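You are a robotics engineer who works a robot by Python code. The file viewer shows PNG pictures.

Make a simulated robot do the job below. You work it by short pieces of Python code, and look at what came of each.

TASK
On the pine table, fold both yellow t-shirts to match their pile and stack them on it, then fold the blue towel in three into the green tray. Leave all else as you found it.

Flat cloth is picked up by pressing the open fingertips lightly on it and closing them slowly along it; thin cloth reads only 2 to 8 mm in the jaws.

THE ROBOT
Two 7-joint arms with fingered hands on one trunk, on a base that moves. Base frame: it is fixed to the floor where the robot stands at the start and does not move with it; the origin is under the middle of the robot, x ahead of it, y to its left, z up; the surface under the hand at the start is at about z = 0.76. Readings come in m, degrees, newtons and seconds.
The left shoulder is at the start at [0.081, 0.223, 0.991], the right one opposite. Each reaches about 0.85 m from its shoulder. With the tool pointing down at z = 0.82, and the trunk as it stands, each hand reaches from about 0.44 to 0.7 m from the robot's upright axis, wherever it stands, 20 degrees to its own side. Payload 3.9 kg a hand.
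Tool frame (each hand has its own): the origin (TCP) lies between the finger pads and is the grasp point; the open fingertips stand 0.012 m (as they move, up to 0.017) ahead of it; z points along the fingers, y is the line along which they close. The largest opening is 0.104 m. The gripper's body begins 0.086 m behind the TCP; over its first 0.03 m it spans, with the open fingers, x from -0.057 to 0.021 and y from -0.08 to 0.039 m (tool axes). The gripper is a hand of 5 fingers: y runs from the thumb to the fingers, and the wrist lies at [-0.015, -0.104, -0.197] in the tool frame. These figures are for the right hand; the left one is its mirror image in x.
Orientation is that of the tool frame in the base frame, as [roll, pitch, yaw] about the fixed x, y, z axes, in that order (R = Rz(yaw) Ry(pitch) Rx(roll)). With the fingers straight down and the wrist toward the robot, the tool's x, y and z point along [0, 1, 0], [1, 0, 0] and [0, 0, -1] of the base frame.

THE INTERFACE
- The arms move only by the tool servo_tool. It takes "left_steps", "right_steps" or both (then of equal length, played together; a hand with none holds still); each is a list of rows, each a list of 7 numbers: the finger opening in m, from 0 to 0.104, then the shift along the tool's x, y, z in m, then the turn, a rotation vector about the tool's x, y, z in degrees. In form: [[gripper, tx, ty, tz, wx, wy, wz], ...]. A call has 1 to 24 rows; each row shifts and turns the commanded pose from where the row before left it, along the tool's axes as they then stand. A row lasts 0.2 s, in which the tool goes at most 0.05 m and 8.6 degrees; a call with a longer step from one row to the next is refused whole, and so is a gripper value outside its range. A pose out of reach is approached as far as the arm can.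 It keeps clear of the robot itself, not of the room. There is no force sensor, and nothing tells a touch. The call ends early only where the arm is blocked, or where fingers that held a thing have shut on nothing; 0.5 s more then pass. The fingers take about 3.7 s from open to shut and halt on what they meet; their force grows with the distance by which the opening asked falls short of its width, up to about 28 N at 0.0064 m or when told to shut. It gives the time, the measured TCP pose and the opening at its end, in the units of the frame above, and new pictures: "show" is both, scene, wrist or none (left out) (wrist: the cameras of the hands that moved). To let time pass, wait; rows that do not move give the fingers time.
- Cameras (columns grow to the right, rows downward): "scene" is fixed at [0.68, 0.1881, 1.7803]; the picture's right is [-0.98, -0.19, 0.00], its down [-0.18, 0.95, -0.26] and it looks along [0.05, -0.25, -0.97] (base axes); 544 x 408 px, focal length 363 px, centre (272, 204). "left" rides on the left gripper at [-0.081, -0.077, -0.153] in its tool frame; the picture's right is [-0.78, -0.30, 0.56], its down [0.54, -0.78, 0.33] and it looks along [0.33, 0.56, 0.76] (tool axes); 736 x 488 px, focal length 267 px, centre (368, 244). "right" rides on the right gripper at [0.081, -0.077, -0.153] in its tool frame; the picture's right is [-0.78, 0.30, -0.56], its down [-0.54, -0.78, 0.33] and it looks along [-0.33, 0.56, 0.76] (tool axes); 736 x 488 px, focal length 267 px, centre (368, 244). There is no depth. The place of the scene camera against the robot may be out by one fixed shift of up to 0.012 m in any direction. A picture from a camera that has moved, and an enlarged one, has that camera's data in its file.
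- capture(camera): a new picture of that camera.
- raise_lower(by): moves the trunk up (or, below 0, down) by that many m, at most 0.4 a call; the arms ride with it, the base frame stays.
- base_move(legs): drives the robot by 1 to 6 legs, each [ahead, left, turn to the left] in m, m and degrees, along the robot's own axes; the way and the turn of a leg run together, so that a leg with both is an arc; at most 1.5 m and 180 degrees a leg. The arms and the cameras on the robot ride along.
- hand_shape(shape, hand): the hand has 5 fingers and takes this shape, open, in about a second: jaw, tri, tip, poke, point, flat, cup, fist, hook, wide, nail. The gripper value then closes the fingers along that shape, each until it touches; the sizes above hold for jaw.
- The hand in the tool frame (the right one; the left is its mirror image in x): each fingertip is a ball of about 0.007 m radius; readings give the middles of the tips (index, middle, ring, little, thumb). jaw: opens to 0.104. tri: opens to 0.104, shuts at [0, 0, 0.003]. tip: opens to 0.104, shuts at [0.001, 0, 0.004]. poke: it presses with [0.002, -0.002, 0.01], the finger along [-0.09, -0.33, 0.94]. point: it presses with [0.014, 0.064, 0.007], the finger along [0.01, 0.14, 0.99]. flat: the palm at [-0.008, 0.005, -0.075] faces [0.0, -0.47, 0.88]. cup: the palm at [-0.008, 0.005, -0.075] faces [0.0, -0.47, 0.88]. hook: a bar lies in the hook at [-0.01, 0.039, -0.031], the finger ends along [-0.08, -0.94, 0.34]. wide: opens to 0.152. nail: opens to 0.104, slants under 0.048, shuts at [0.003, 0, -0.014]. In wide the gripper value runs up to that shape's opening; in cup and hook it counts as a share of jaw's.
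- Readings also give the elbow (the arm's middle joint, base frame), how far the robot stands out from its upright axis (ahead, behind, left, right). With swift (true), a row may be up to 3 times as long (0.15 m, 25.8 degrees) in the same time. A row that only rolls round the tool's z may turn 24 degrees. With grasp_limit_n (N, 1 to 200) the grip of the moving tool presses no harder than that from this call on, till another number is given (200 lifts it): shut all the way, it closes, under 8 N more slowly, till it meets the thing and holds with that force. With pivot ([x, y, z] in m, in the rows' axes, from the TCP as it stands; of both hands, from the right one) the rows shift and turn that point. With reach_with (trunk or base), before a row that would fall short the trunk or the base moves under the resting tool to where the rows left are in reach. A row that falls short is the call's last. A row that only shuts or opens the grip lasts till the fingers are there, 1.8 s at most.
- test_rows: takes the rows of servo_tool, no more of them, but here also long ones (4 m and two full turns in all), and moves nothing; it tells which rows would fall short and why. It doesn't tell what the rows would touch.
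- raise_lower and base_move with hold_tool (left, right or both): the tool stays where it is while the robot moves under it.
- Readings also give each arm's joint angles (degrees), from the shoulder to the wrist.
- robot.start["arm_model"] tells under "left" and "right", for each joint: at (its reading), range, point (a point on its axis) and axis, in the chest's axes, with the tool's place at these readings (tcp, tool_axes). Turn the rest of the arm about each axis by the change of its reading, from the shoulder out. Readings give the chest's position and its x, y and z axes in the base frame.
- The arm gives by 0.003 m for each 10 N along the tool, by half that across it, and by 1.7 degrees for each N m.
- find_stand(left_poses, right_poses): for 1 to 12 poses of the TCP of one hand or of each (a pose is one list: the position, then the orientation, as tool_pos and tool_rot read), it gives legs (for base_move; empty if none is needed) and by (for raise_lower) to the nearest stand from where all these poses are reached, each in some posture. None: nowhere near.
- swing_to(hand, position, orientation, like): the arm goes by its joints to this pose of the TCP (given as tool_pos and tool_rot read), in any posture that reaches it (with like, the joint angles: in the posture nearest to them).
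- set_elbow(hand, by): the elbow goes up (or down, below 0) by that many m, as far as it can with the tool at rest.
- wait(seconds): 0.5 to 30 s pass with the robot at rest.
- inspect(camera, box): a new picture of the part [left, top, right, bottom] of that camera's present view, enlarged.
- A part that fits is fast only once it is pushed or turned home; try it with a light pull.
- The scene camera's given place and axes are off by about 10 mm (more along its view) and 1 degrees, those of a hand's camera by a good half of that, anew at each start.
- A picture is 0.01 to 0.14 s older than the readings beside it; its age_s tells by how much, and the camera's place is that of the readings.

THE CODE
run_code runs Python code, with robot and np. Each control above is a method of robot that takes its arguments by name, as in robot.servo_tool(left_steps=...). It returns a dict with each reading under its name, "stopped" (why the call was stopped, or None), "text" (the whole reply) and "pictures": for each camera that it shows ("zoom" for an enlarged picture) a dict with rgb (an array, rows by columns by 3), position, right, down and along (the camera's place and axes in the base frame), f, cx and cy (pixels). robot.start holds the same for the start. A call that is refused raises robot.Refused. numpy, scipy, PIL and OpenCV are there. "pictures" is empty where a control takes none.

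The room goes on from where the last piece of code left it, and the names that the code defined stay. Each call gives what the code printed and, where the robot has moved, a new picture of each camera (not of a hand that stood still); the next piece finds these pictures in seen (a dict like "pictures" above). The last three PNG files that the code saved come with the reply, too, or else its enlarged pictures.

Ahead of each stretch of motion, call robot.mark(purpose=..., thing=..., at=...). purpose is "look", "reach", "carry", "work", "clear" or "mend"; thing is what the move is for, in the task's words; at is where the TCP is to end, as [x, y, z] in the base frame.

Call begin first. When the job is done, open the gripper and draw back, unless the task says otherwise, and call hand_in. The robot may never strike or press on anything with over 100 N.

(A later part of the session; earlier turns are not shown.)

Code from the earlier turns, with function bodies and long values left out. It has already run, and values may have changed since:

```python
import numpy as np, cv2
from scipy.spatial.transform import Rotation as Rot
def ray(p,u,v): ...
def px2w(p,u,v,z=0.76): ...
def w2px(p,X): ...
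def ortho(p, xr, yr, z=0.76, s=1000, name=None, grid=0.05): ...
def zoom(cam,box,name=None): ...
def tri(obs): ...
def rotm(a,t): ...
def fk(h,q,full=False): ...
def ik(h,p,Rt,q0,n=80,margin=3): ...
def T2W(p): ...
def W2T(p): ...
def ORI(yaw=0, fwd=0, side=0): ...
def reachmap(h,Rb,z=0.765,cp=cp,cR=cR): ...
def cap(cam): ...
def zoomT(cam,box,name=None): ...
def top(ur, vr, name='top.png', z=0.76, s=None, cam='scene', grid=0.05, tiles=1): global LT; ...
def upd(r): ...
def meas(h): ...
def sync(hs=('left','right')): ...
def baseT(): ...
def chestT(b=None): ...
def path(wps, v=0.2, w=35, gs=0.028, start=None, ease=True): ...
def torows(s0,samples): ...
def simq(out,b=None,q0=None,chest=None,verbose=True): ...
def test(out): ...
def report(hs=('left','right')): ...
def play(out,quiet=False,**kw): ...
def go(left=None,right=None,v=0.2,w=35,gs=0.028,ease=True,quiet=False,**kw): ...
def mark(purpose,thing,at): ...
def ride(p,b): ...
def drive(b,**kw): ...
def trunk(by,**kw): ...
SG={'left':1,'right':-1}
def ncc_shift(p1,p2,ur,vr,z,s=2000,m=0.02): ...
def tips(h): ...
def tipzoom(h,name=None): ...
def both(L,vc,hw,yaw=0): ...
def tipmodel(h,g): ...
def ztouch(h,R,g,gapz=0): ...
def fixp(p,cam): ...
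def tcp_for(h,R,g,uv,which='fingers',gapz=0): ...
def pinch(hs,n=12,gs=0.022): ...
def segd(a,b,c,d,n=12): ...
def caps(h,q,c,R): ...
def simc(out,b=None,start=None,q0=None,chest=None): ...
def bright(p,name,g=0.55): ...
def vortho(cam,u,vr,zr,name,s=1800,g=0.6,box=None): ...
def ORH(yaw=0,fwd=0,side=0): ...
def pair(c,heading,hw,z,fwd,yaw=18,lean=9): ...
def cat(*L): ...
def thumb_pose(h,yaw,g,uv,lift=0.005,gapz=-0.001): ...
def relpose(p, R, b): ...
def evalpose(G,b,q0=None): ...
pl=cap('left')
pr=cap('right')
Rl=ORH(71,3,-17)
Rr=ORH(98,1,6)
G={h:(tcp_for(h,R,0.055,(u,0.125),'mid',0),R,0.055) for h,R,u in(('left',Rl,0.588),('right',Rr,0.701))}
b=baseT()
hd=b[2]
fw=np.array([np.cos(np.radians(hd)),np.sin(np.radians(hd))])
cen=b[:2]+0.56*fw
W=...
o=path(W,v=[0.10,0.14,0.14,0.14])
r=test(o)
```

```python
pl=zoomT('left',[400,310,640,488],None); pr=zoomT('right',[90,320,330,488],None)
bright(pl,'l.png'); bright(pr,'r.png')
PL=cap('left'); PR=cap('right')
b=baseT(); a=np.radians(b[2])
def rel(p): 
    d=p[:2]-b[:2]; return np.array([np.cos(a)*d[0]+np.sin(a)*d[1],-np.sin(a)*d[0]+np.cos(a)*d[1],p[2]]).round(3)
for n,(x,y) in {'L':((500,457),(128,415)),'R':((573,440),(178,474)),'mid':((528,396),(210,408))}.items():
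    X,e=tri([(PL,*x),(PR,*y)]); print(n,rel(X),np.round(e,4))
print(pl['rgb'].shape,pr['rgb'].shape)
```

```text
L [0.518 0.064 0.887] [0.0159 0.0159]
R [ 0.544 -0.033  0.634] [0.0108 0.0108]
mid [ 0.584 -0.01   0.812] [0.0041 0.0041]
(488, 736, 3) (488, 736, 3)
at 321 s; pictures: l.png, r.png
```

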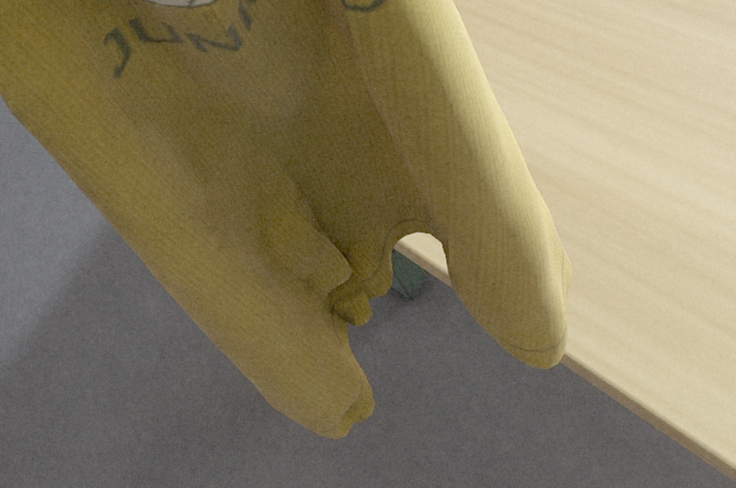

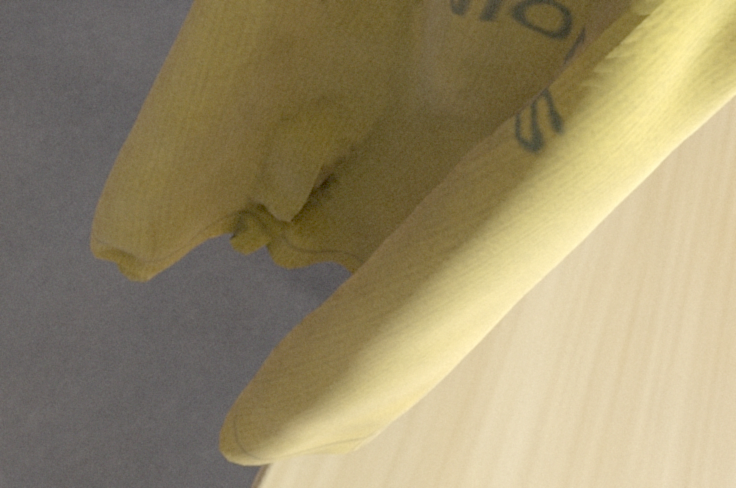

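```python
top((0.33,0.65),(-0.02,0.27),'l.png',z=0.85,cam='left',grid=0.02,s=2500)
top((0.33,0.65),(-0.02,0.27),'r.png',z=0.85,cam='right',grid=0.02,s=2500)
top((0.33,0.65),(-0.02,0.27),'s.png',z=0.85,cam='scene',grid=0.02,s=2500)
```

```text
l.png u=0.650-row/2500, v=0.270-col/2500
r.png u=0.650-row/2500, v=0.270-col/2500
s.png u=0.650-row/2500, v=0.270-col/2500
at 321 s; pictures: l.png, r.png, s.png
```

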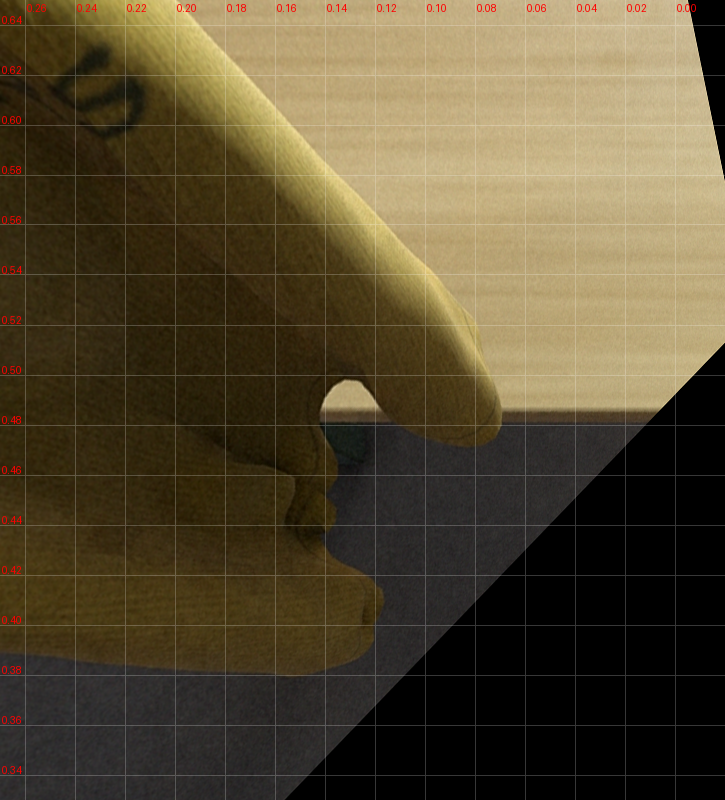

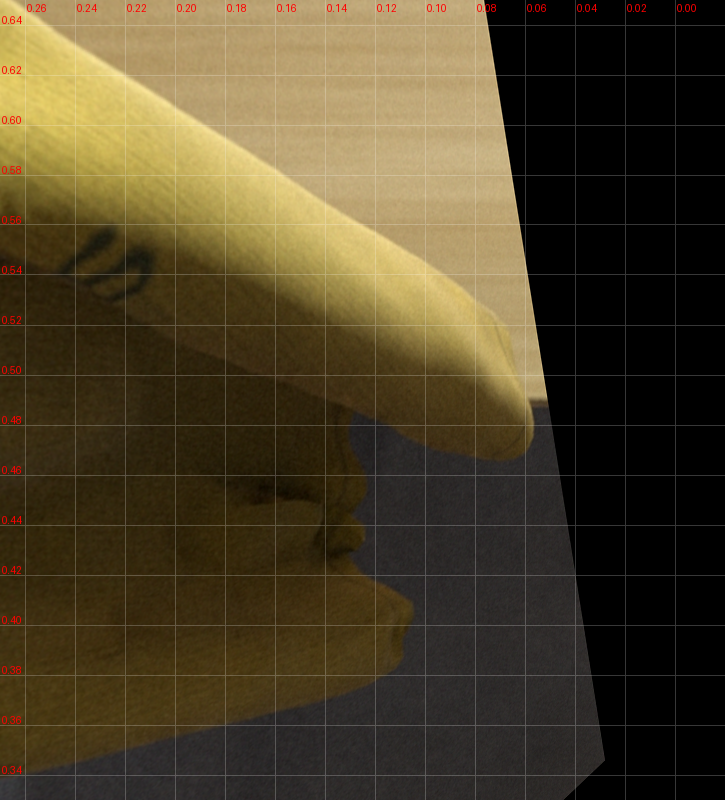

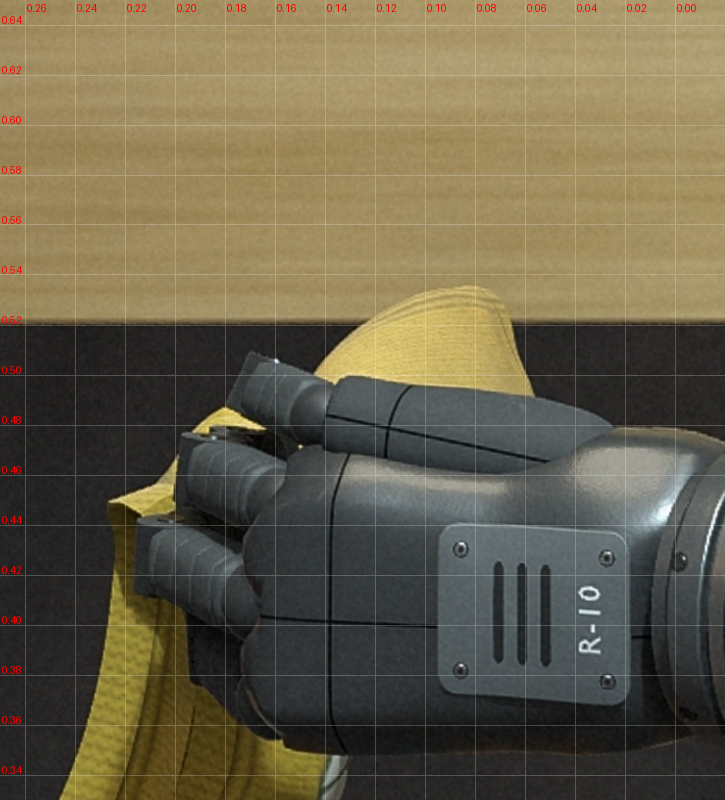

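```python
mark('carry','first yellow t-shirt',(1.1,-0.31,1.2))
drive((0.335,-0.313,0)); report()
def pair2(c,heading,hw,z,fwd,yl,ll,yr,lr,g=None,dz=0):
    a=np.radians(heading); l=np.array([-np.sin(a),np.cos(a)]); P={'left':(yl,ll),'right':(yr,lr)}
    return {h:(np.r_[np.array(c)+s*hw*l,z+s*dz],Rot.from_euler('z',heading,degrees=True).as_matrix()@Rot.from_euler('y',-fwd,degrees=True).as_matrix()@ORH(-s*P[h][0],0,-s*P[h][1]),g) for h,s in SG.items()}
top((0.85,1.22),(-0.5,-0.12),'l.png',z=0.80,cam='left',grid=0.02,s=2200)
top((0.85,1.22),(-0.5,-0.12),'r.png',z=0.80,cam='right',grid=0.02,s=2200)
top((0.85,1.22),(-0.5,-0.12),'s.png',z=0.80,cam='scene',grid=0.02,s=2200)
```

```text
base [ 0.3348 -0.3158  0.1   ] None
  left at [ 0.893  -0.2605  1.2104] err [0. 0. 0.] rot err 0.0 gap 0.0082 q [138  27 -66  84  78 -86  48]
  right at [ 0.8937 -0.3727  1.2094] err [0. 0. 0.] rot err 0.0 gap 0.0098 q [ 147   30  -81   85  -92   76 -132]
  t 324.2 base [ 0.3348 -0.3158  0.1   ] chest z 0.9999 stopped None
l.png u=1.220-row/2200, v=-0.120-col/2200
r.png u=1.220-row/2200, v=-0.120-col/2200
s.png u=1.220-row/2200, v=-0.120-col/2200
at 326 s; pictures: scene, right, left, l.png, r.png, s.png
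```

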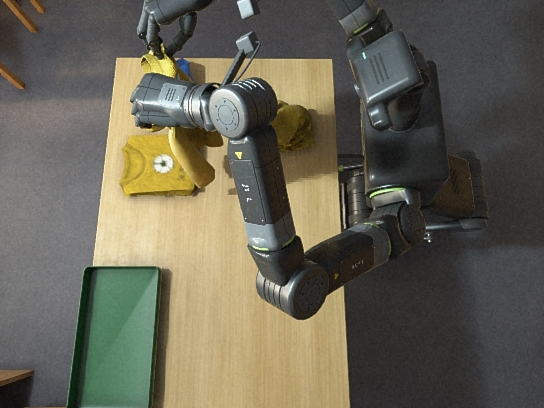

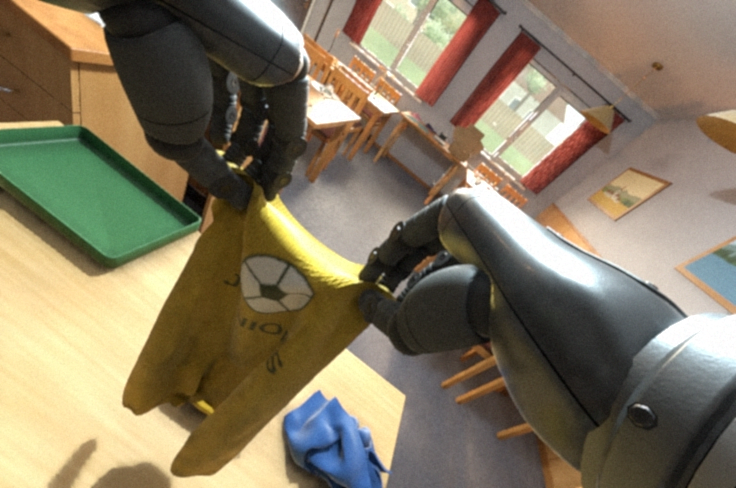

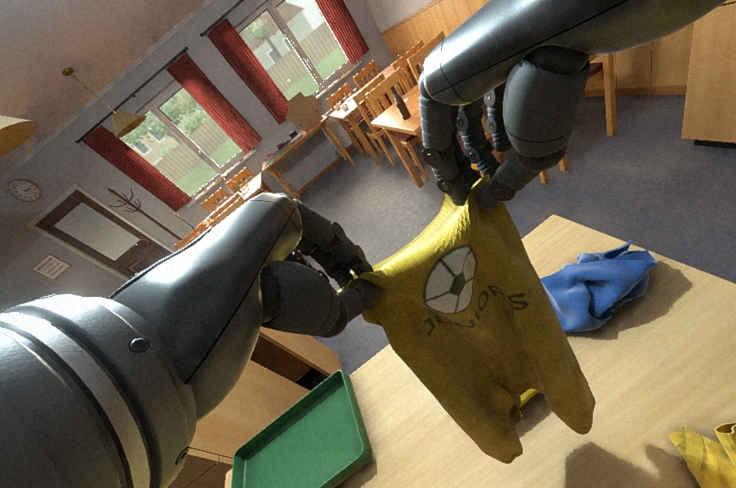

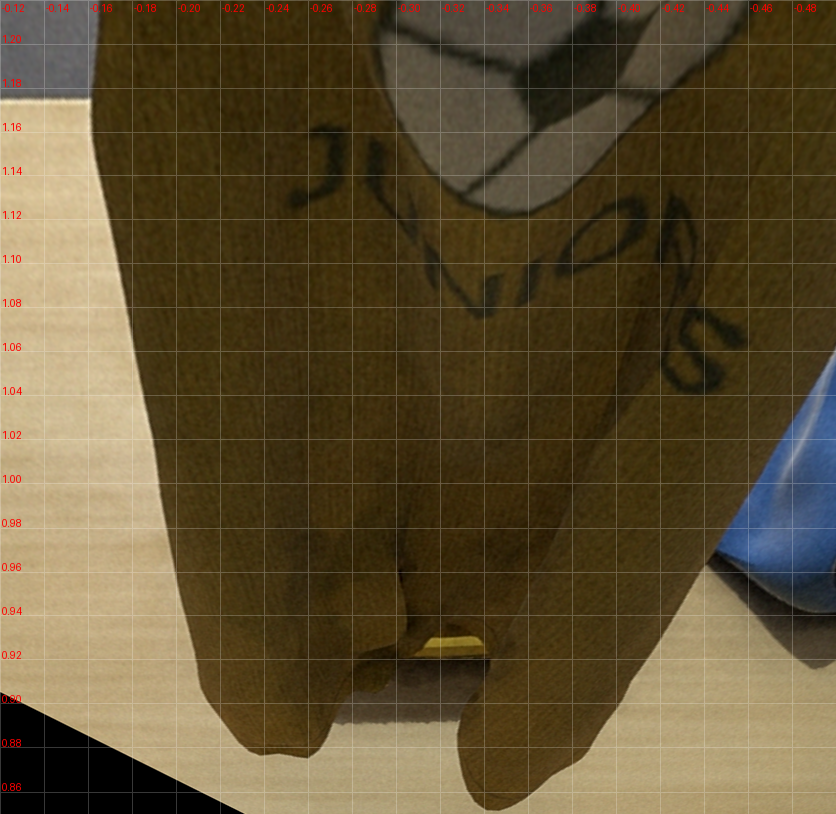

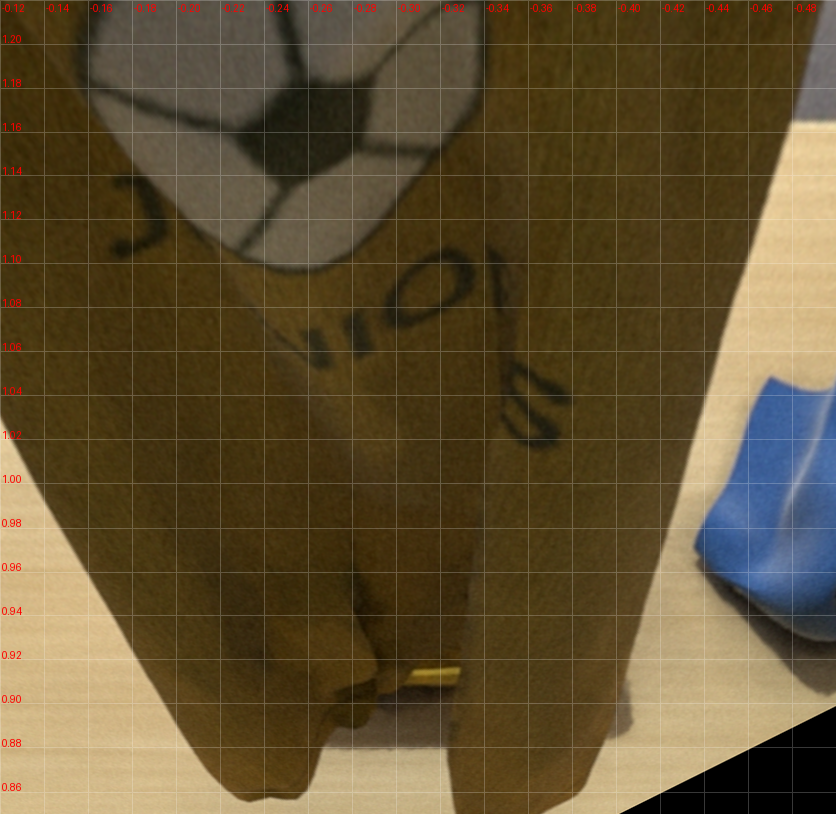

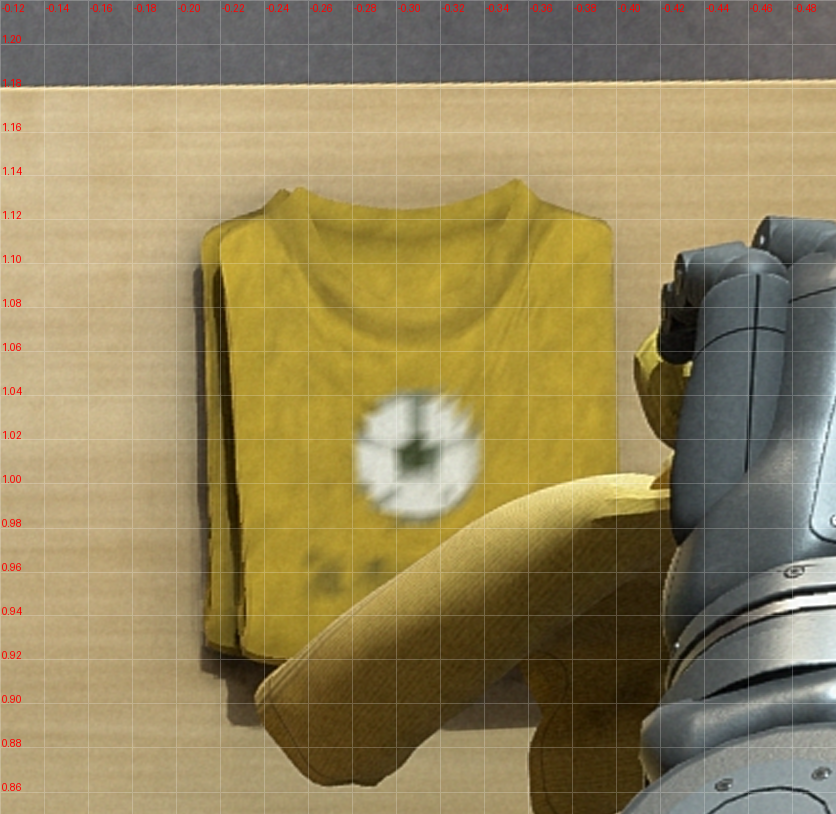

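```python
W=cat(pair2((1.0,-0.311),0,0.059,1.205,27,18,11,19,6),pair2((1.12,-0.31),0,0.061,1.19,33,21,10,22,4))
o=path(W,v=0.11)
simc(o); r=test(o)
if 'every row' in r['text']:
    mark('carry','first yellow t-shirt',(1.12,-0.31,1.19))
    play(o)
    top((0.95,1.25),(-0.46,-0.16),'l.png',z=0.835,cam='left',grid=0.02,s=2200)
    top((0.95,1.25),(-0.46,-0.16),'r.png',z=0.835,cam='right',grid=0.02,s=2200)
    top((0.95,1.25),(-0.46,-0.16),'s.png',z=0.835,cam='scene',grid=0.02,s=2200)
```

```text
n 12 clear (np.float64(0.013), 'cam', 'cam', 0) low (np.float64(1.093), 'left', 'fore', 9)
   left bad [] min [130.   4. -68.  24.  74. -84.  -2.] max [137.  26. -66.  82.  78. -56.  46.]
   right bad [(10, 0.007), (11, 0.011)] min [ 136.    8.  -95.   37.  -98.   48. -169.] max [ 146.   29.  -81.   83.  -90.   75. -134.]
right hand would fall short: row 11, 12 (row 11: joint 7 at its end (1 is at the shoulder); short by 0.003 m and 0.0 degrees; another posture of the arm reaches the last pose; with reach_with the robot looks for a place from which the rows are in reach)
left fingertips at the last pose, as now bent (base frame): [[1.159, -0.046, 1.193], [1.16, -0.029, 1.194], [1.159, -0.011, 1.195], [1.158, 0.003, 1.207], [1.144, -0.04, 1.188]]
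right fingertips at the last pose, as now bent (base frame): [[1.176, -0.145, 1.192], [1.185, -0.159, 1.196], [1.189, -0.175, 1.198], [1.192, -0.19, 1.212], [1.166, -0.159, 1.188]]
at 326 s; pictures: scene
```

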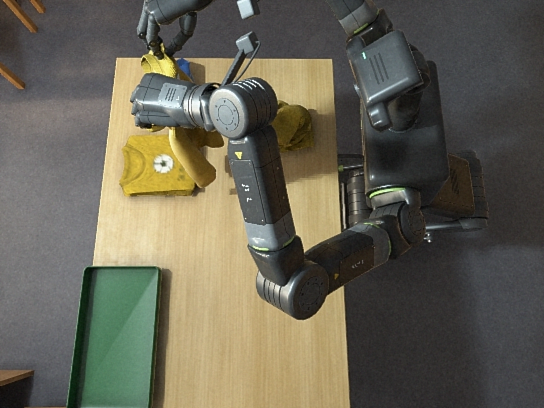

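```python
W=cat(pair2((1.0,-0.311),0,0.059,1.205,27,20,11,17,7),pair2((1.12,-0.31),0,0.061,1.19,33,24,10,17,5))
o=path(W,v=0.11)
simc(o); r=test(o)
if 'every row' in r['text']:
    mark('carry','first yellow t-shirt',(1.12,-0.31,1.19))
    play(o)
    top((0.95,1.25),(-0.46,-0.16),'l.png',z=0.835,cam='left',grid=0.02,s=2200)
    top((0.95,1.25),(-0.46,-0.16),'r.png',z=0.835,cam='right',grid=0.02,s=2200)
    top((0.95,1.25),(-0.46,-0.16),'s.png',z=0.835,cam='scene',grid=0.02,s=2200)
```

```text
n 12 clear (np.float64(0.014), 'cam', 'cam', 0) low (np.float64(1.094), 'left', 'fore', 9)
   left bad [] min [130.   1. -68.  18.  75. -84. -10.] max [137.  26. -64.  82.  80. -57.  45.]
   right bad [] min [ 135.    5.  -90.   31. -100.   51. -169.] max [ 146.   29.  -81.   83.  -93.   75. -134.]
every row is in reach
left fingertips at the last pose, as now bent (base frame): [[1.158, -0.047, 1.193], [1.161, -0.03, 1.194], [1.16, -0.012, 1.196], [1.159, 0.002, 1.208], [1.144, -0.041, 1.187]]
right fingertips at the last pose, as now bent (base frame): [[1.176, -0.146, 1.192], [1.185, -0.161, 1.195], [1.188, -0.177, 1.197], [1.19, -0.193, 1.21], [1.166, -0.159, 1.188]]
  left at [ 1.1217 -0.25    1.1902] err [ 0.0017 -0.001   0.0002] rot err 0.3 gap 0.0082 q [132   2 -62  19  78 -58 -10]
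  right at [ 1.121  -0.3706  1.1901] err [0.001  0.0004 0.0001] rot err 0.2 gap 0.0098 q [ 134    6  -83   32 -100   53 -168]
  t 329.3 base [ 0.3348 -0.3158  0.1   ] chest z 0.9989 stopped None
l.png u=1.250-row/2200, v=-0.160-col/2200
r.png u=1.250-row/2200, v=-0.160-col/2200
s.png u=1.250-row/2200, v=-0.160-col/2200
at 330 s; pictures: scene, right, left, l.png, r.png, s.png
```

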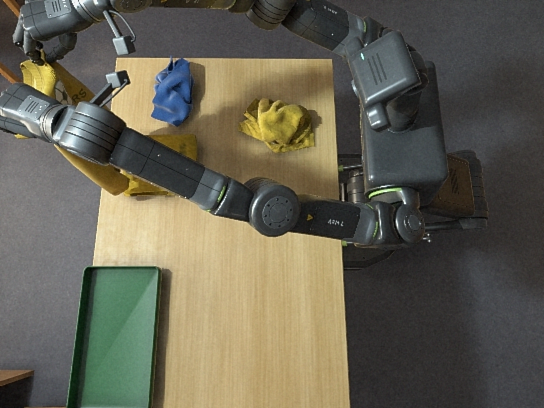

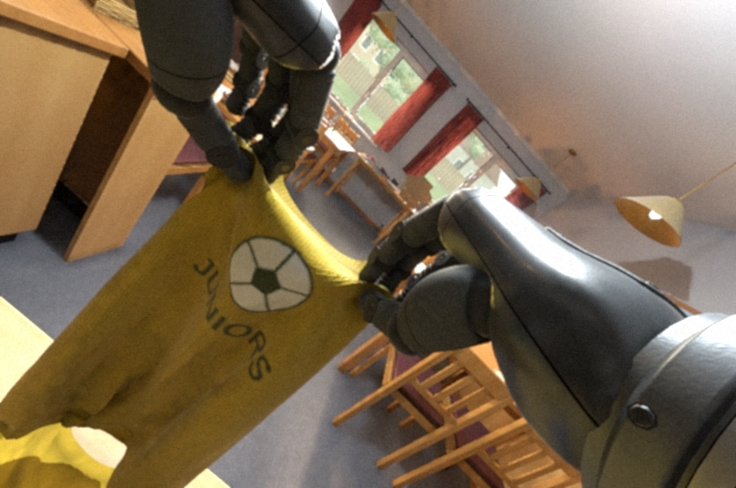

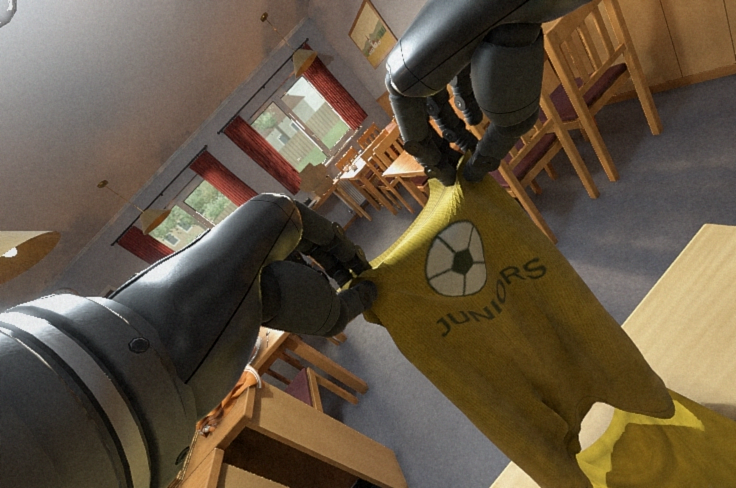

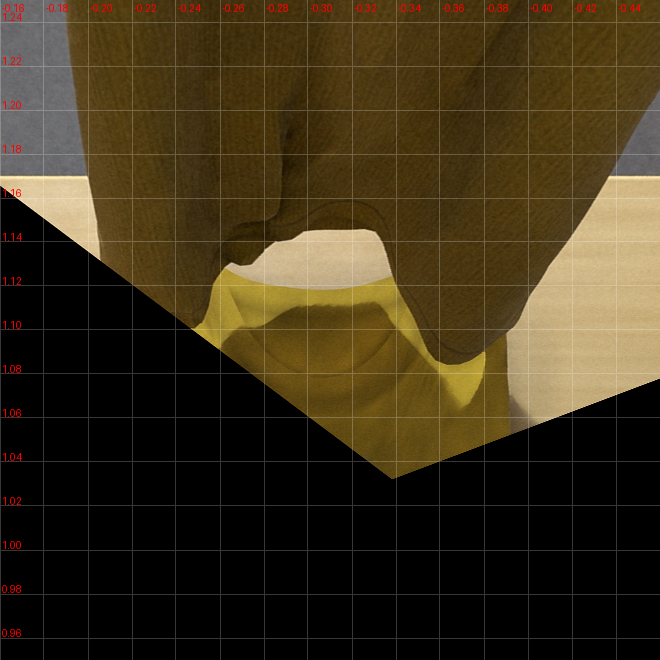

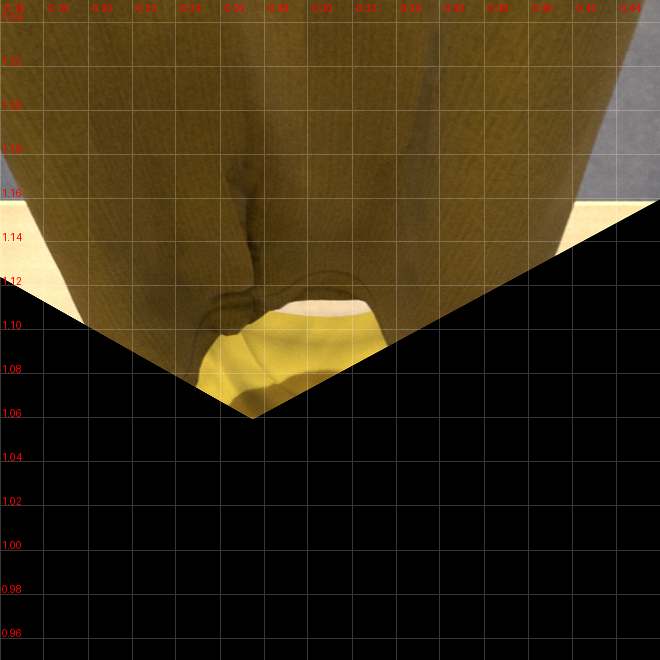

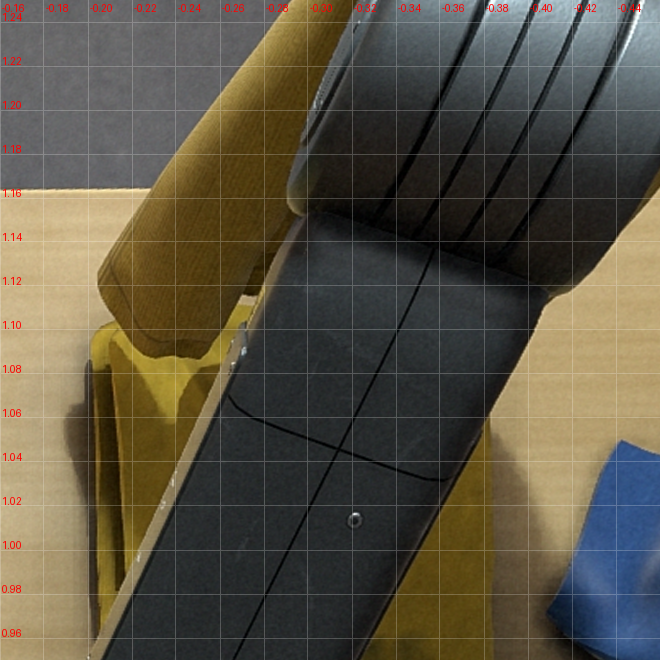

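```python
vp=-0.311
W=cat(pair2((1.125,vp),0,0.061,1.158,33,24,10,17,5),pair2((1.085,vp),0,0.061,1.13,32,24,10,18,5),pair2((1.01,vp),0,0.061,1.06,29,25,10,20,4.5),pair2((0.925,vp),0,0.061,0.975,25,25,10,22,4))
o=path(W,v=[0.07,0.09,0.1,0.1])
simc(o); r=test(o)
if 'every row' in r['text']:
    mark('work','first yellow t-shirt',(0.925,vp,0.975))
    play(o)
    top((0.85,1.22),(-0.5,-0.12),'s.png',z=0.81,cam='scene',grid=0.02,s=2400)
```

```text
n 18 clear (np.float64(0.019), 'cam', 'cam', 0) low (np.float64(0.974), 'left', 'fore', 17)
   left bad [] min [110.   3. -72.  22.  58. -67.  -8.] max [130.  40. -63. 111.  77. -56.  48.]
   right bad [] min [ 128.    6.  -94.   33. -123.   51. -168.] max [ 133.   38.  -83.  113. -100.   62. -117.]
every row is in reach
left fingertips at the last pose, as now bent (base frame): [[0.968, -0.084, 0.976], [0.97, -0.067, 0.976], [0.97, -0.049, 0.978], [0.971, -0.035, 0.99], [0.953, -0.077, 0.972]]
right fingertips at the last pose, as now bent (base frame): [[0.985, -0.182, 0.975], [0.995, -0.196, 0.977], [0.999, -0.212, 0.98], [1.004, -0.226, 0.994], [0.974, -0.196, 0.973]]
  left at [ 0.9259 -0.2505  0.9742] err [ 0.0009 -0.0005 -0.0008] rot err 0.3 gap 0.008 q [110  41 -73 112  58 -66  49]
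  right at [ 0.9251 -0.3716  0.9747] err [ 0.0001  0.0004 -0.0003] rot err 0.6 gap 0.0091 q [ 128   38  -94  113 -124   63 -116]
  t 336.3 base [ 0.3348 -0.3158  0.1   ] chest z 1.0002 stopped None
s.png u=1.220-row/2400, v=-0.120-col/2400
at 336 s; pictures: scene, right, left, s.png
```

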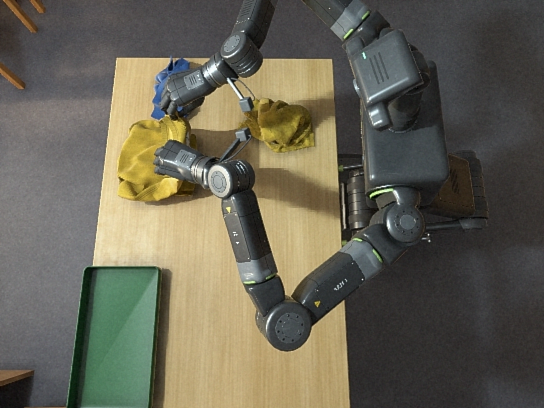

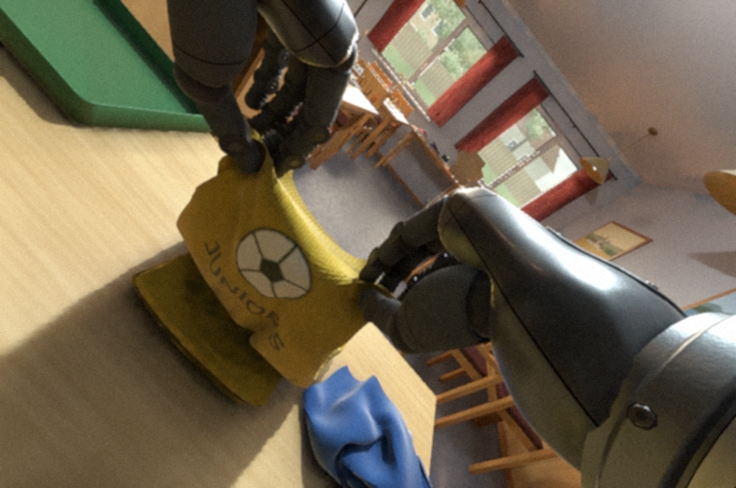

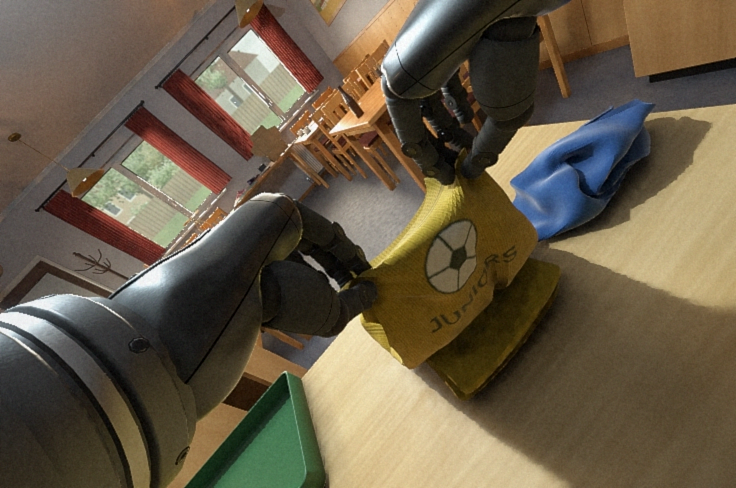

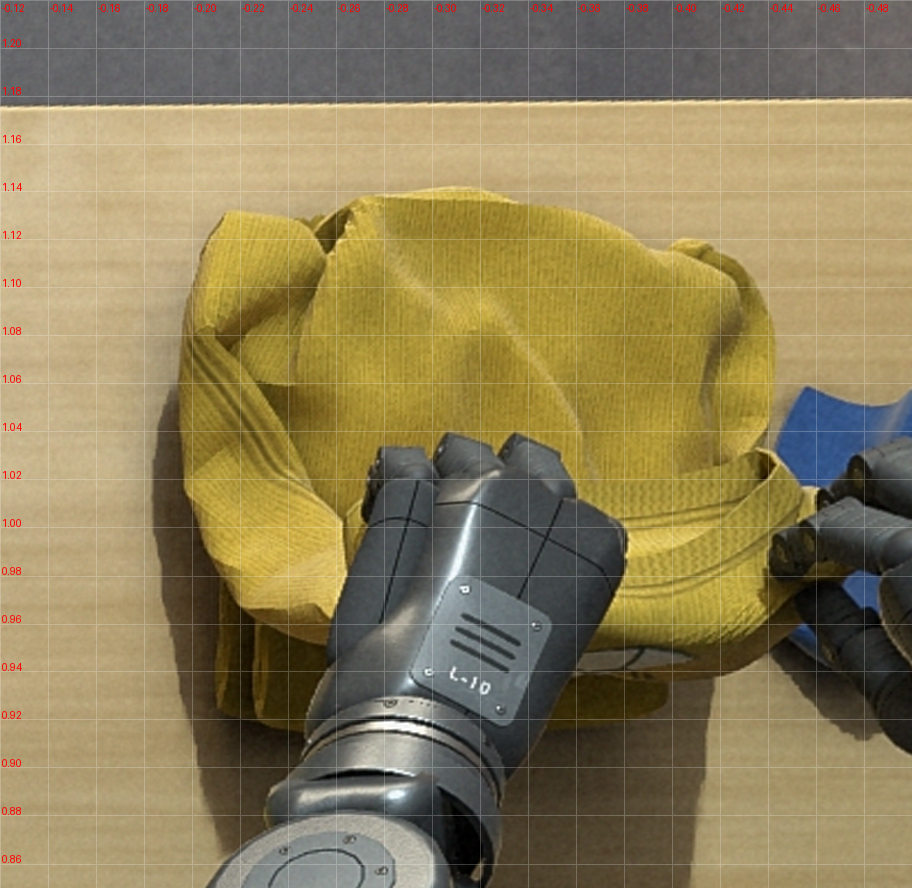

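```python
W=cat(pair2((0.965,vp),0,0.060,1.08,27,22,11,18,6),pair2((1.04,vp),0,0.060,1.215,30,22,11,17,6))
o=path(W,v=0.16)
simc(o); r=test(o)
if 'every row' in r['text']:
    mark('mend','first yellow t-shirt',(0.9,0.07,1.2))
    play(o); drive((0.18,0.065,0)); report()
    top((0.45,1.25),(-0.72,0.36),'top.png',z=0.79,tiles=2)
```

```text
n 10 clear (np.float64(0.019), 'cam', 'cam', 8) low (np.float64(0.984), 'left', 'fore', 0)
   left bad [] min [112.  16. -73.  52.  60. -69.  15.] max [132.  40. -66. 109.  75. -66.  48.]
   right bad [] min [ 129.   16.  -93.   55. -122.   62. -154.] max [ 140.   38.  -84.  111. -100.   63. -119.]
every row is in reach
left fingertips at the last pose, as now bent (base frame): [[1.08, -0.063, 1.217], [1.082, -0.046, 1.217], [1.082, -0.028, 1.219], [1.081, -0.014, 1.23], [1.066, -0.057, 1.212]]
right fingertips at the last pose, as now bent (base frame): [[1.098, -0.161, 1.217], [1.107, -0.175, 1.218], [1.108, -0.193, 1.22], [1.113, -0.207, 1.233], [1.087, -0.174, 1.212]]
  left at [ 1.0403 -0.2503  1.215 ] err [0.0003 0.0007 0.    ] rot err 0.3 gap 0.008 q [132  16 -65  53  74 -69  15]
  right at [ 1.0396 -0.3703  1.2148] err [-0.0004  0.0007 -0.0002] rot err 0.3 gap 0.009 q [ 140   17  -84   56 -100   63 -153]
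  t 339.8 base [ 0.3348 -0.3158  0.1   ] chest z 1.0015 stopped None
base [ 0.1844  0.0732 -0.6   ] None
  left at [0.8876 0.1354 1.2148] err [0. 0. 0.] rot err 0.0 gap 0.008 q [132  16 -65  53  74 -69  15]
  right at [0.8863 0.0154 1.2157] err [0. 0. 0.] rot err 0.0 gap 0.009 q [ 140   16  -84   56 -100   63 -154]
  t 342.8 base [ 0.1844  0.0732 -0.6   ] chest z 1.0015 stopped None
top.png u=1.250-row/1019, v=0.360-col/1019
at 343 s; pictures: scene, right, left, top.png
```

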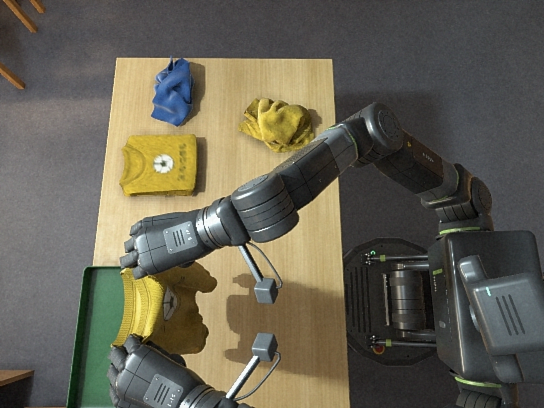

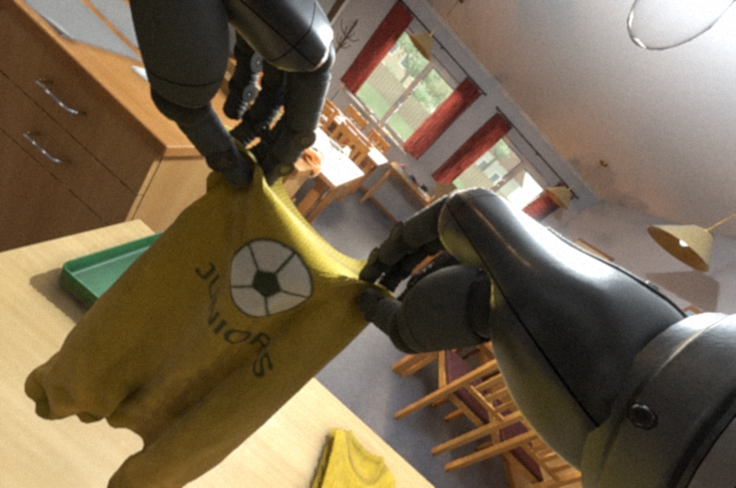

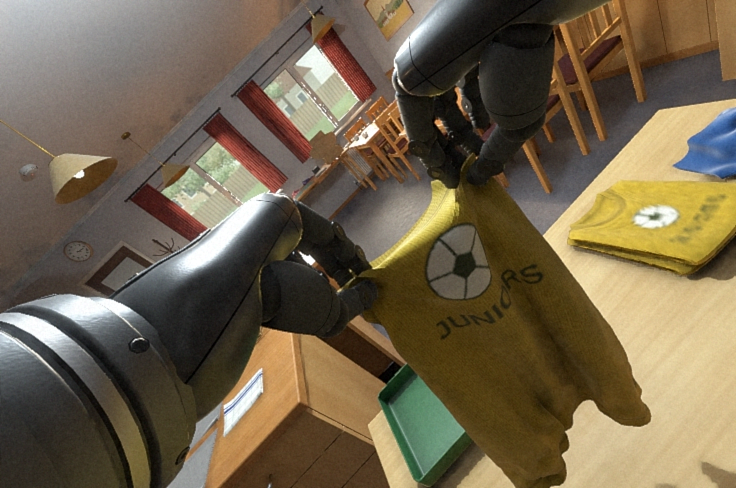

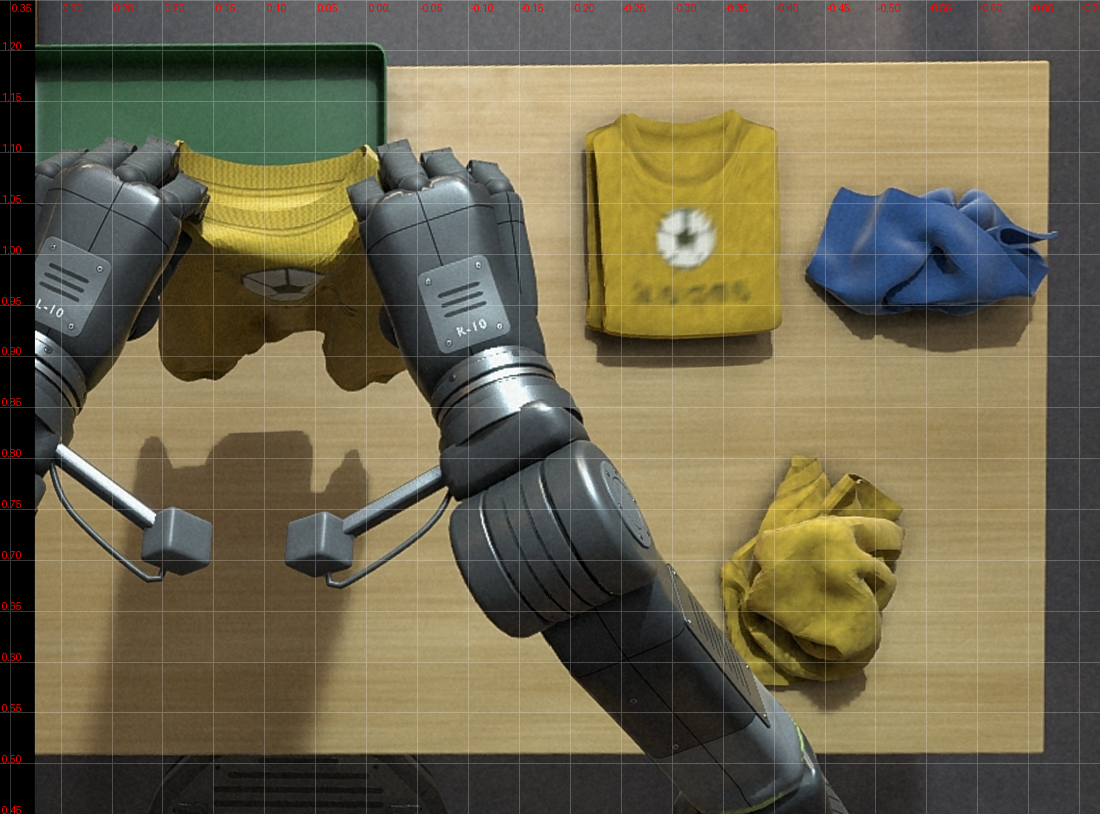

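```python
vc=0.075
W=cat(pair2((0.955,vc),0,0.061,1.13,32,23,10,17,5),pair2((0.905,vc),0,0.061,1.09,30,24,10,18,5),pair2((0.785,vc),0,0.061,0.98,24,25,10,21,5),pair2((0.665,vc),0,0.061,0.87,10,25,10,22,5),pair2((0.595,vc),0,0.061,0.80,-6,25,10,22,5))
o=path(W,v=[0.14,0.13,0.16,0.16,0.14])
simc(o); r=test(o)
if 'every row' in r['text']:
    mark('mend','first yellow t-shirt',(0.595,vc,0.80))
    play(o)
    top((0.45,1.05),(-0.25,0.35),'top.png',z=0.77,tiles=2)
```

```text
n 22 clear (np.float64(0.018), 'cam', 'cam', 4) low (np.float64(0.898), 'left', 'wrist', 21)
   left bad [] min [ 95.  12. -79.  44.  60. -73.   8.] max [130.  47. -66. 133.  74. -56.  68.]
   right bad [] min [ 116.   13.  -99.   48. -121.   51. -158.] max [ 138.   42.  -84.  134. -101.   68. -102.]
every row is in reach
left fingertips at the last pose, as now bent (base frame): [[0.571, 0.234, 0.796], [0.573, 0.251, 0.793], [0.573, 0.268, 0.793], [0.58, 0.283, 0.801], [0.556, 0.24, 0.8]]
right fingertips at the last pose, as now bent (base frame): [[0.589, 0.136, 0.795], [0.599, 0.122, 0.793], [0.603, 0.105, 0.795], [0.615, 0.093, 0.805], [0.579, 0.122, 0.799]]
  left at [0.5953 0.1351 0.7994] err [ 0.0003 -0.0009 -0.0006] rot err 0.2 gap 0.0078 q [ 94  47 -78 133  65 -74  68]
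  right at [0.596  0.0143 0.7996] err [ 0.001   0.0003 -0.0004] rot err 0.5 gap 0.0082 q [ 115   42  -99  134 -115   67 -101]
  t 350.3 base [ 0.1844  0.0732 -0.6   ] chest z 1.0021 stopped None
top.png u=1.050-row/1667, v=0.350-col/1667
at 350 s; pictures: scene, right, left, top.png
```

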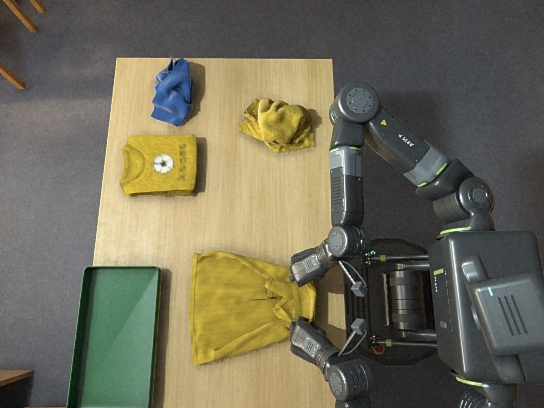

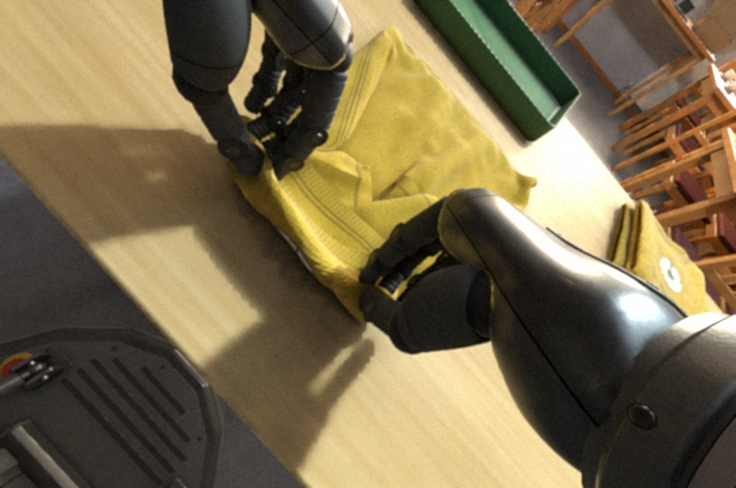

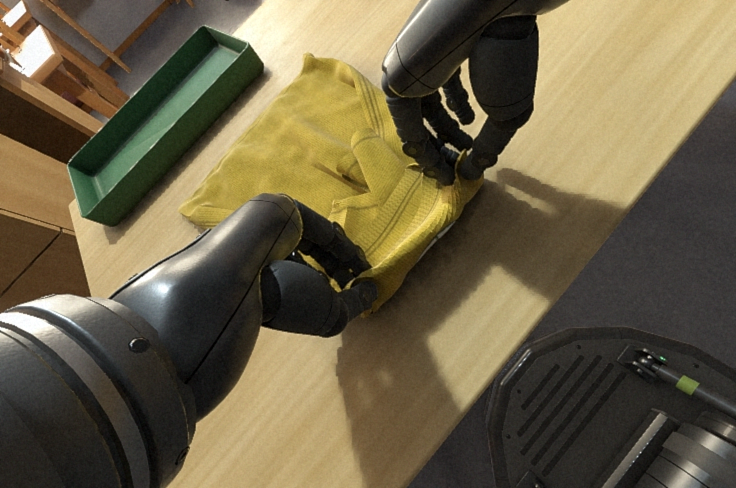

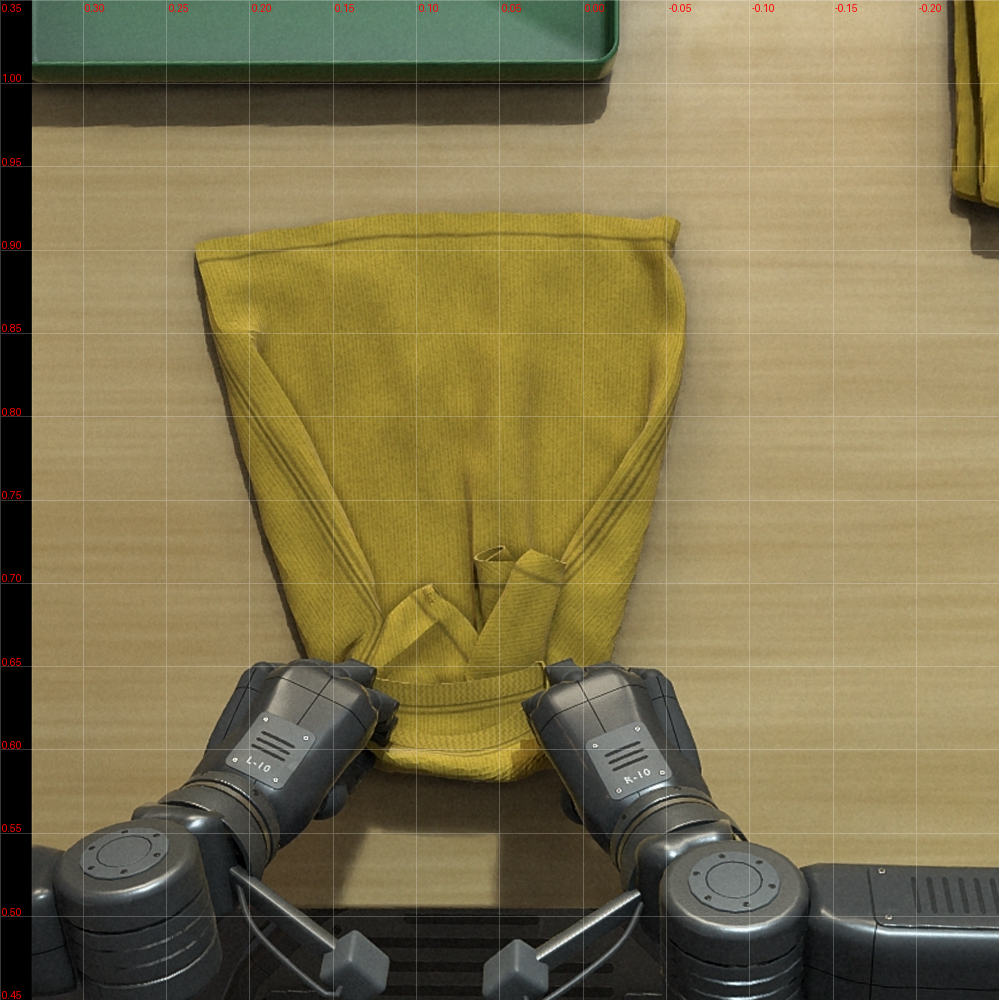

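```python
W=cat(pair2((0.595,vc),0,0.062,0.802,-6,25,10,22,5,0.03),pair2((0.61,vc),0,0.075,0.86,-2,22,8,20,5,0.045))
W={h:W[h]+[((0.84,0.087+SG[h]*0.115,0.875),ORI(-SG[h]*6,0),0.05)] for h in SG}
o=path(W,v=[0.1,0.15,0.2])
simc(o); r=test(o)
if 'every row' in r['text']:
    mark('reach','first yellow t-shirt',(0.86,0.2,0.775))
    play(o)
    top((0.75,0.97),(0.1,0.3),'l.png',z=0.768,cam='left',grid=0.02,s=3500)
    top((0.75,0.97),(-0.12,0.08),'r.png',z=0.768,cam='right',grid=0.02,s=3500)
```

```text
n 18 clear (np.float64(0.029), 'cam', 'cam', 0) low (np.float64(0.897), 'left', 'wrist', 0)
   left bad [] min [ 94.  33. -78.  86.  63. -83.  48.] max [106.  47. -73. 134.  71. -74.  68.]
   right bad [] min [ 115.   29.  -99.   84. -114.   67. -125.] max [ 123.   45.  -95.  134. -106.   72. -102.]
every row is in reach
left fingertips at the last pose, as now bent (base frame): [[0.802, 0.349, 0.871], [0.799, 0.365, 0.872], [0.793, 0.382, 0.875], [0.794, 0.396, 0.887], [0.786, 0.35, 0.874]]
right fingertips at the last pose, as now bent (base frame): [[0.84, 0.137, 0.871], [0.846, 0.121, 0.872], [0.845, 0.104, 0.875], [0.852, 0.089, 0.887], [0.826, 0.127, 0.874]]
  left at [0.84   0.2015 0.8752] err [ 0.     -0.0005  0.0002] rot err 0.2 gap 0.0486 q [106  33 -78  87  63 -78  49]
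  right at [ 0.8401 -0.0285  0.8746] err [ 0.0001 -0.0005 -0.0004] rot err 0.1 gap 0.049 q [ 119   29  -97   85 -107   68 -125]
  t 355.4 base [ 0.1844  0.0732 -0.6   ] chest z 1.0021 stopped None
l.png u=0.970-row/3500, v=0.300-col/3500
r.png u=0.970-row/3500, v=0.080-col/3500
at 355 s; pictures: scene, right, left, l.png, r.png
```

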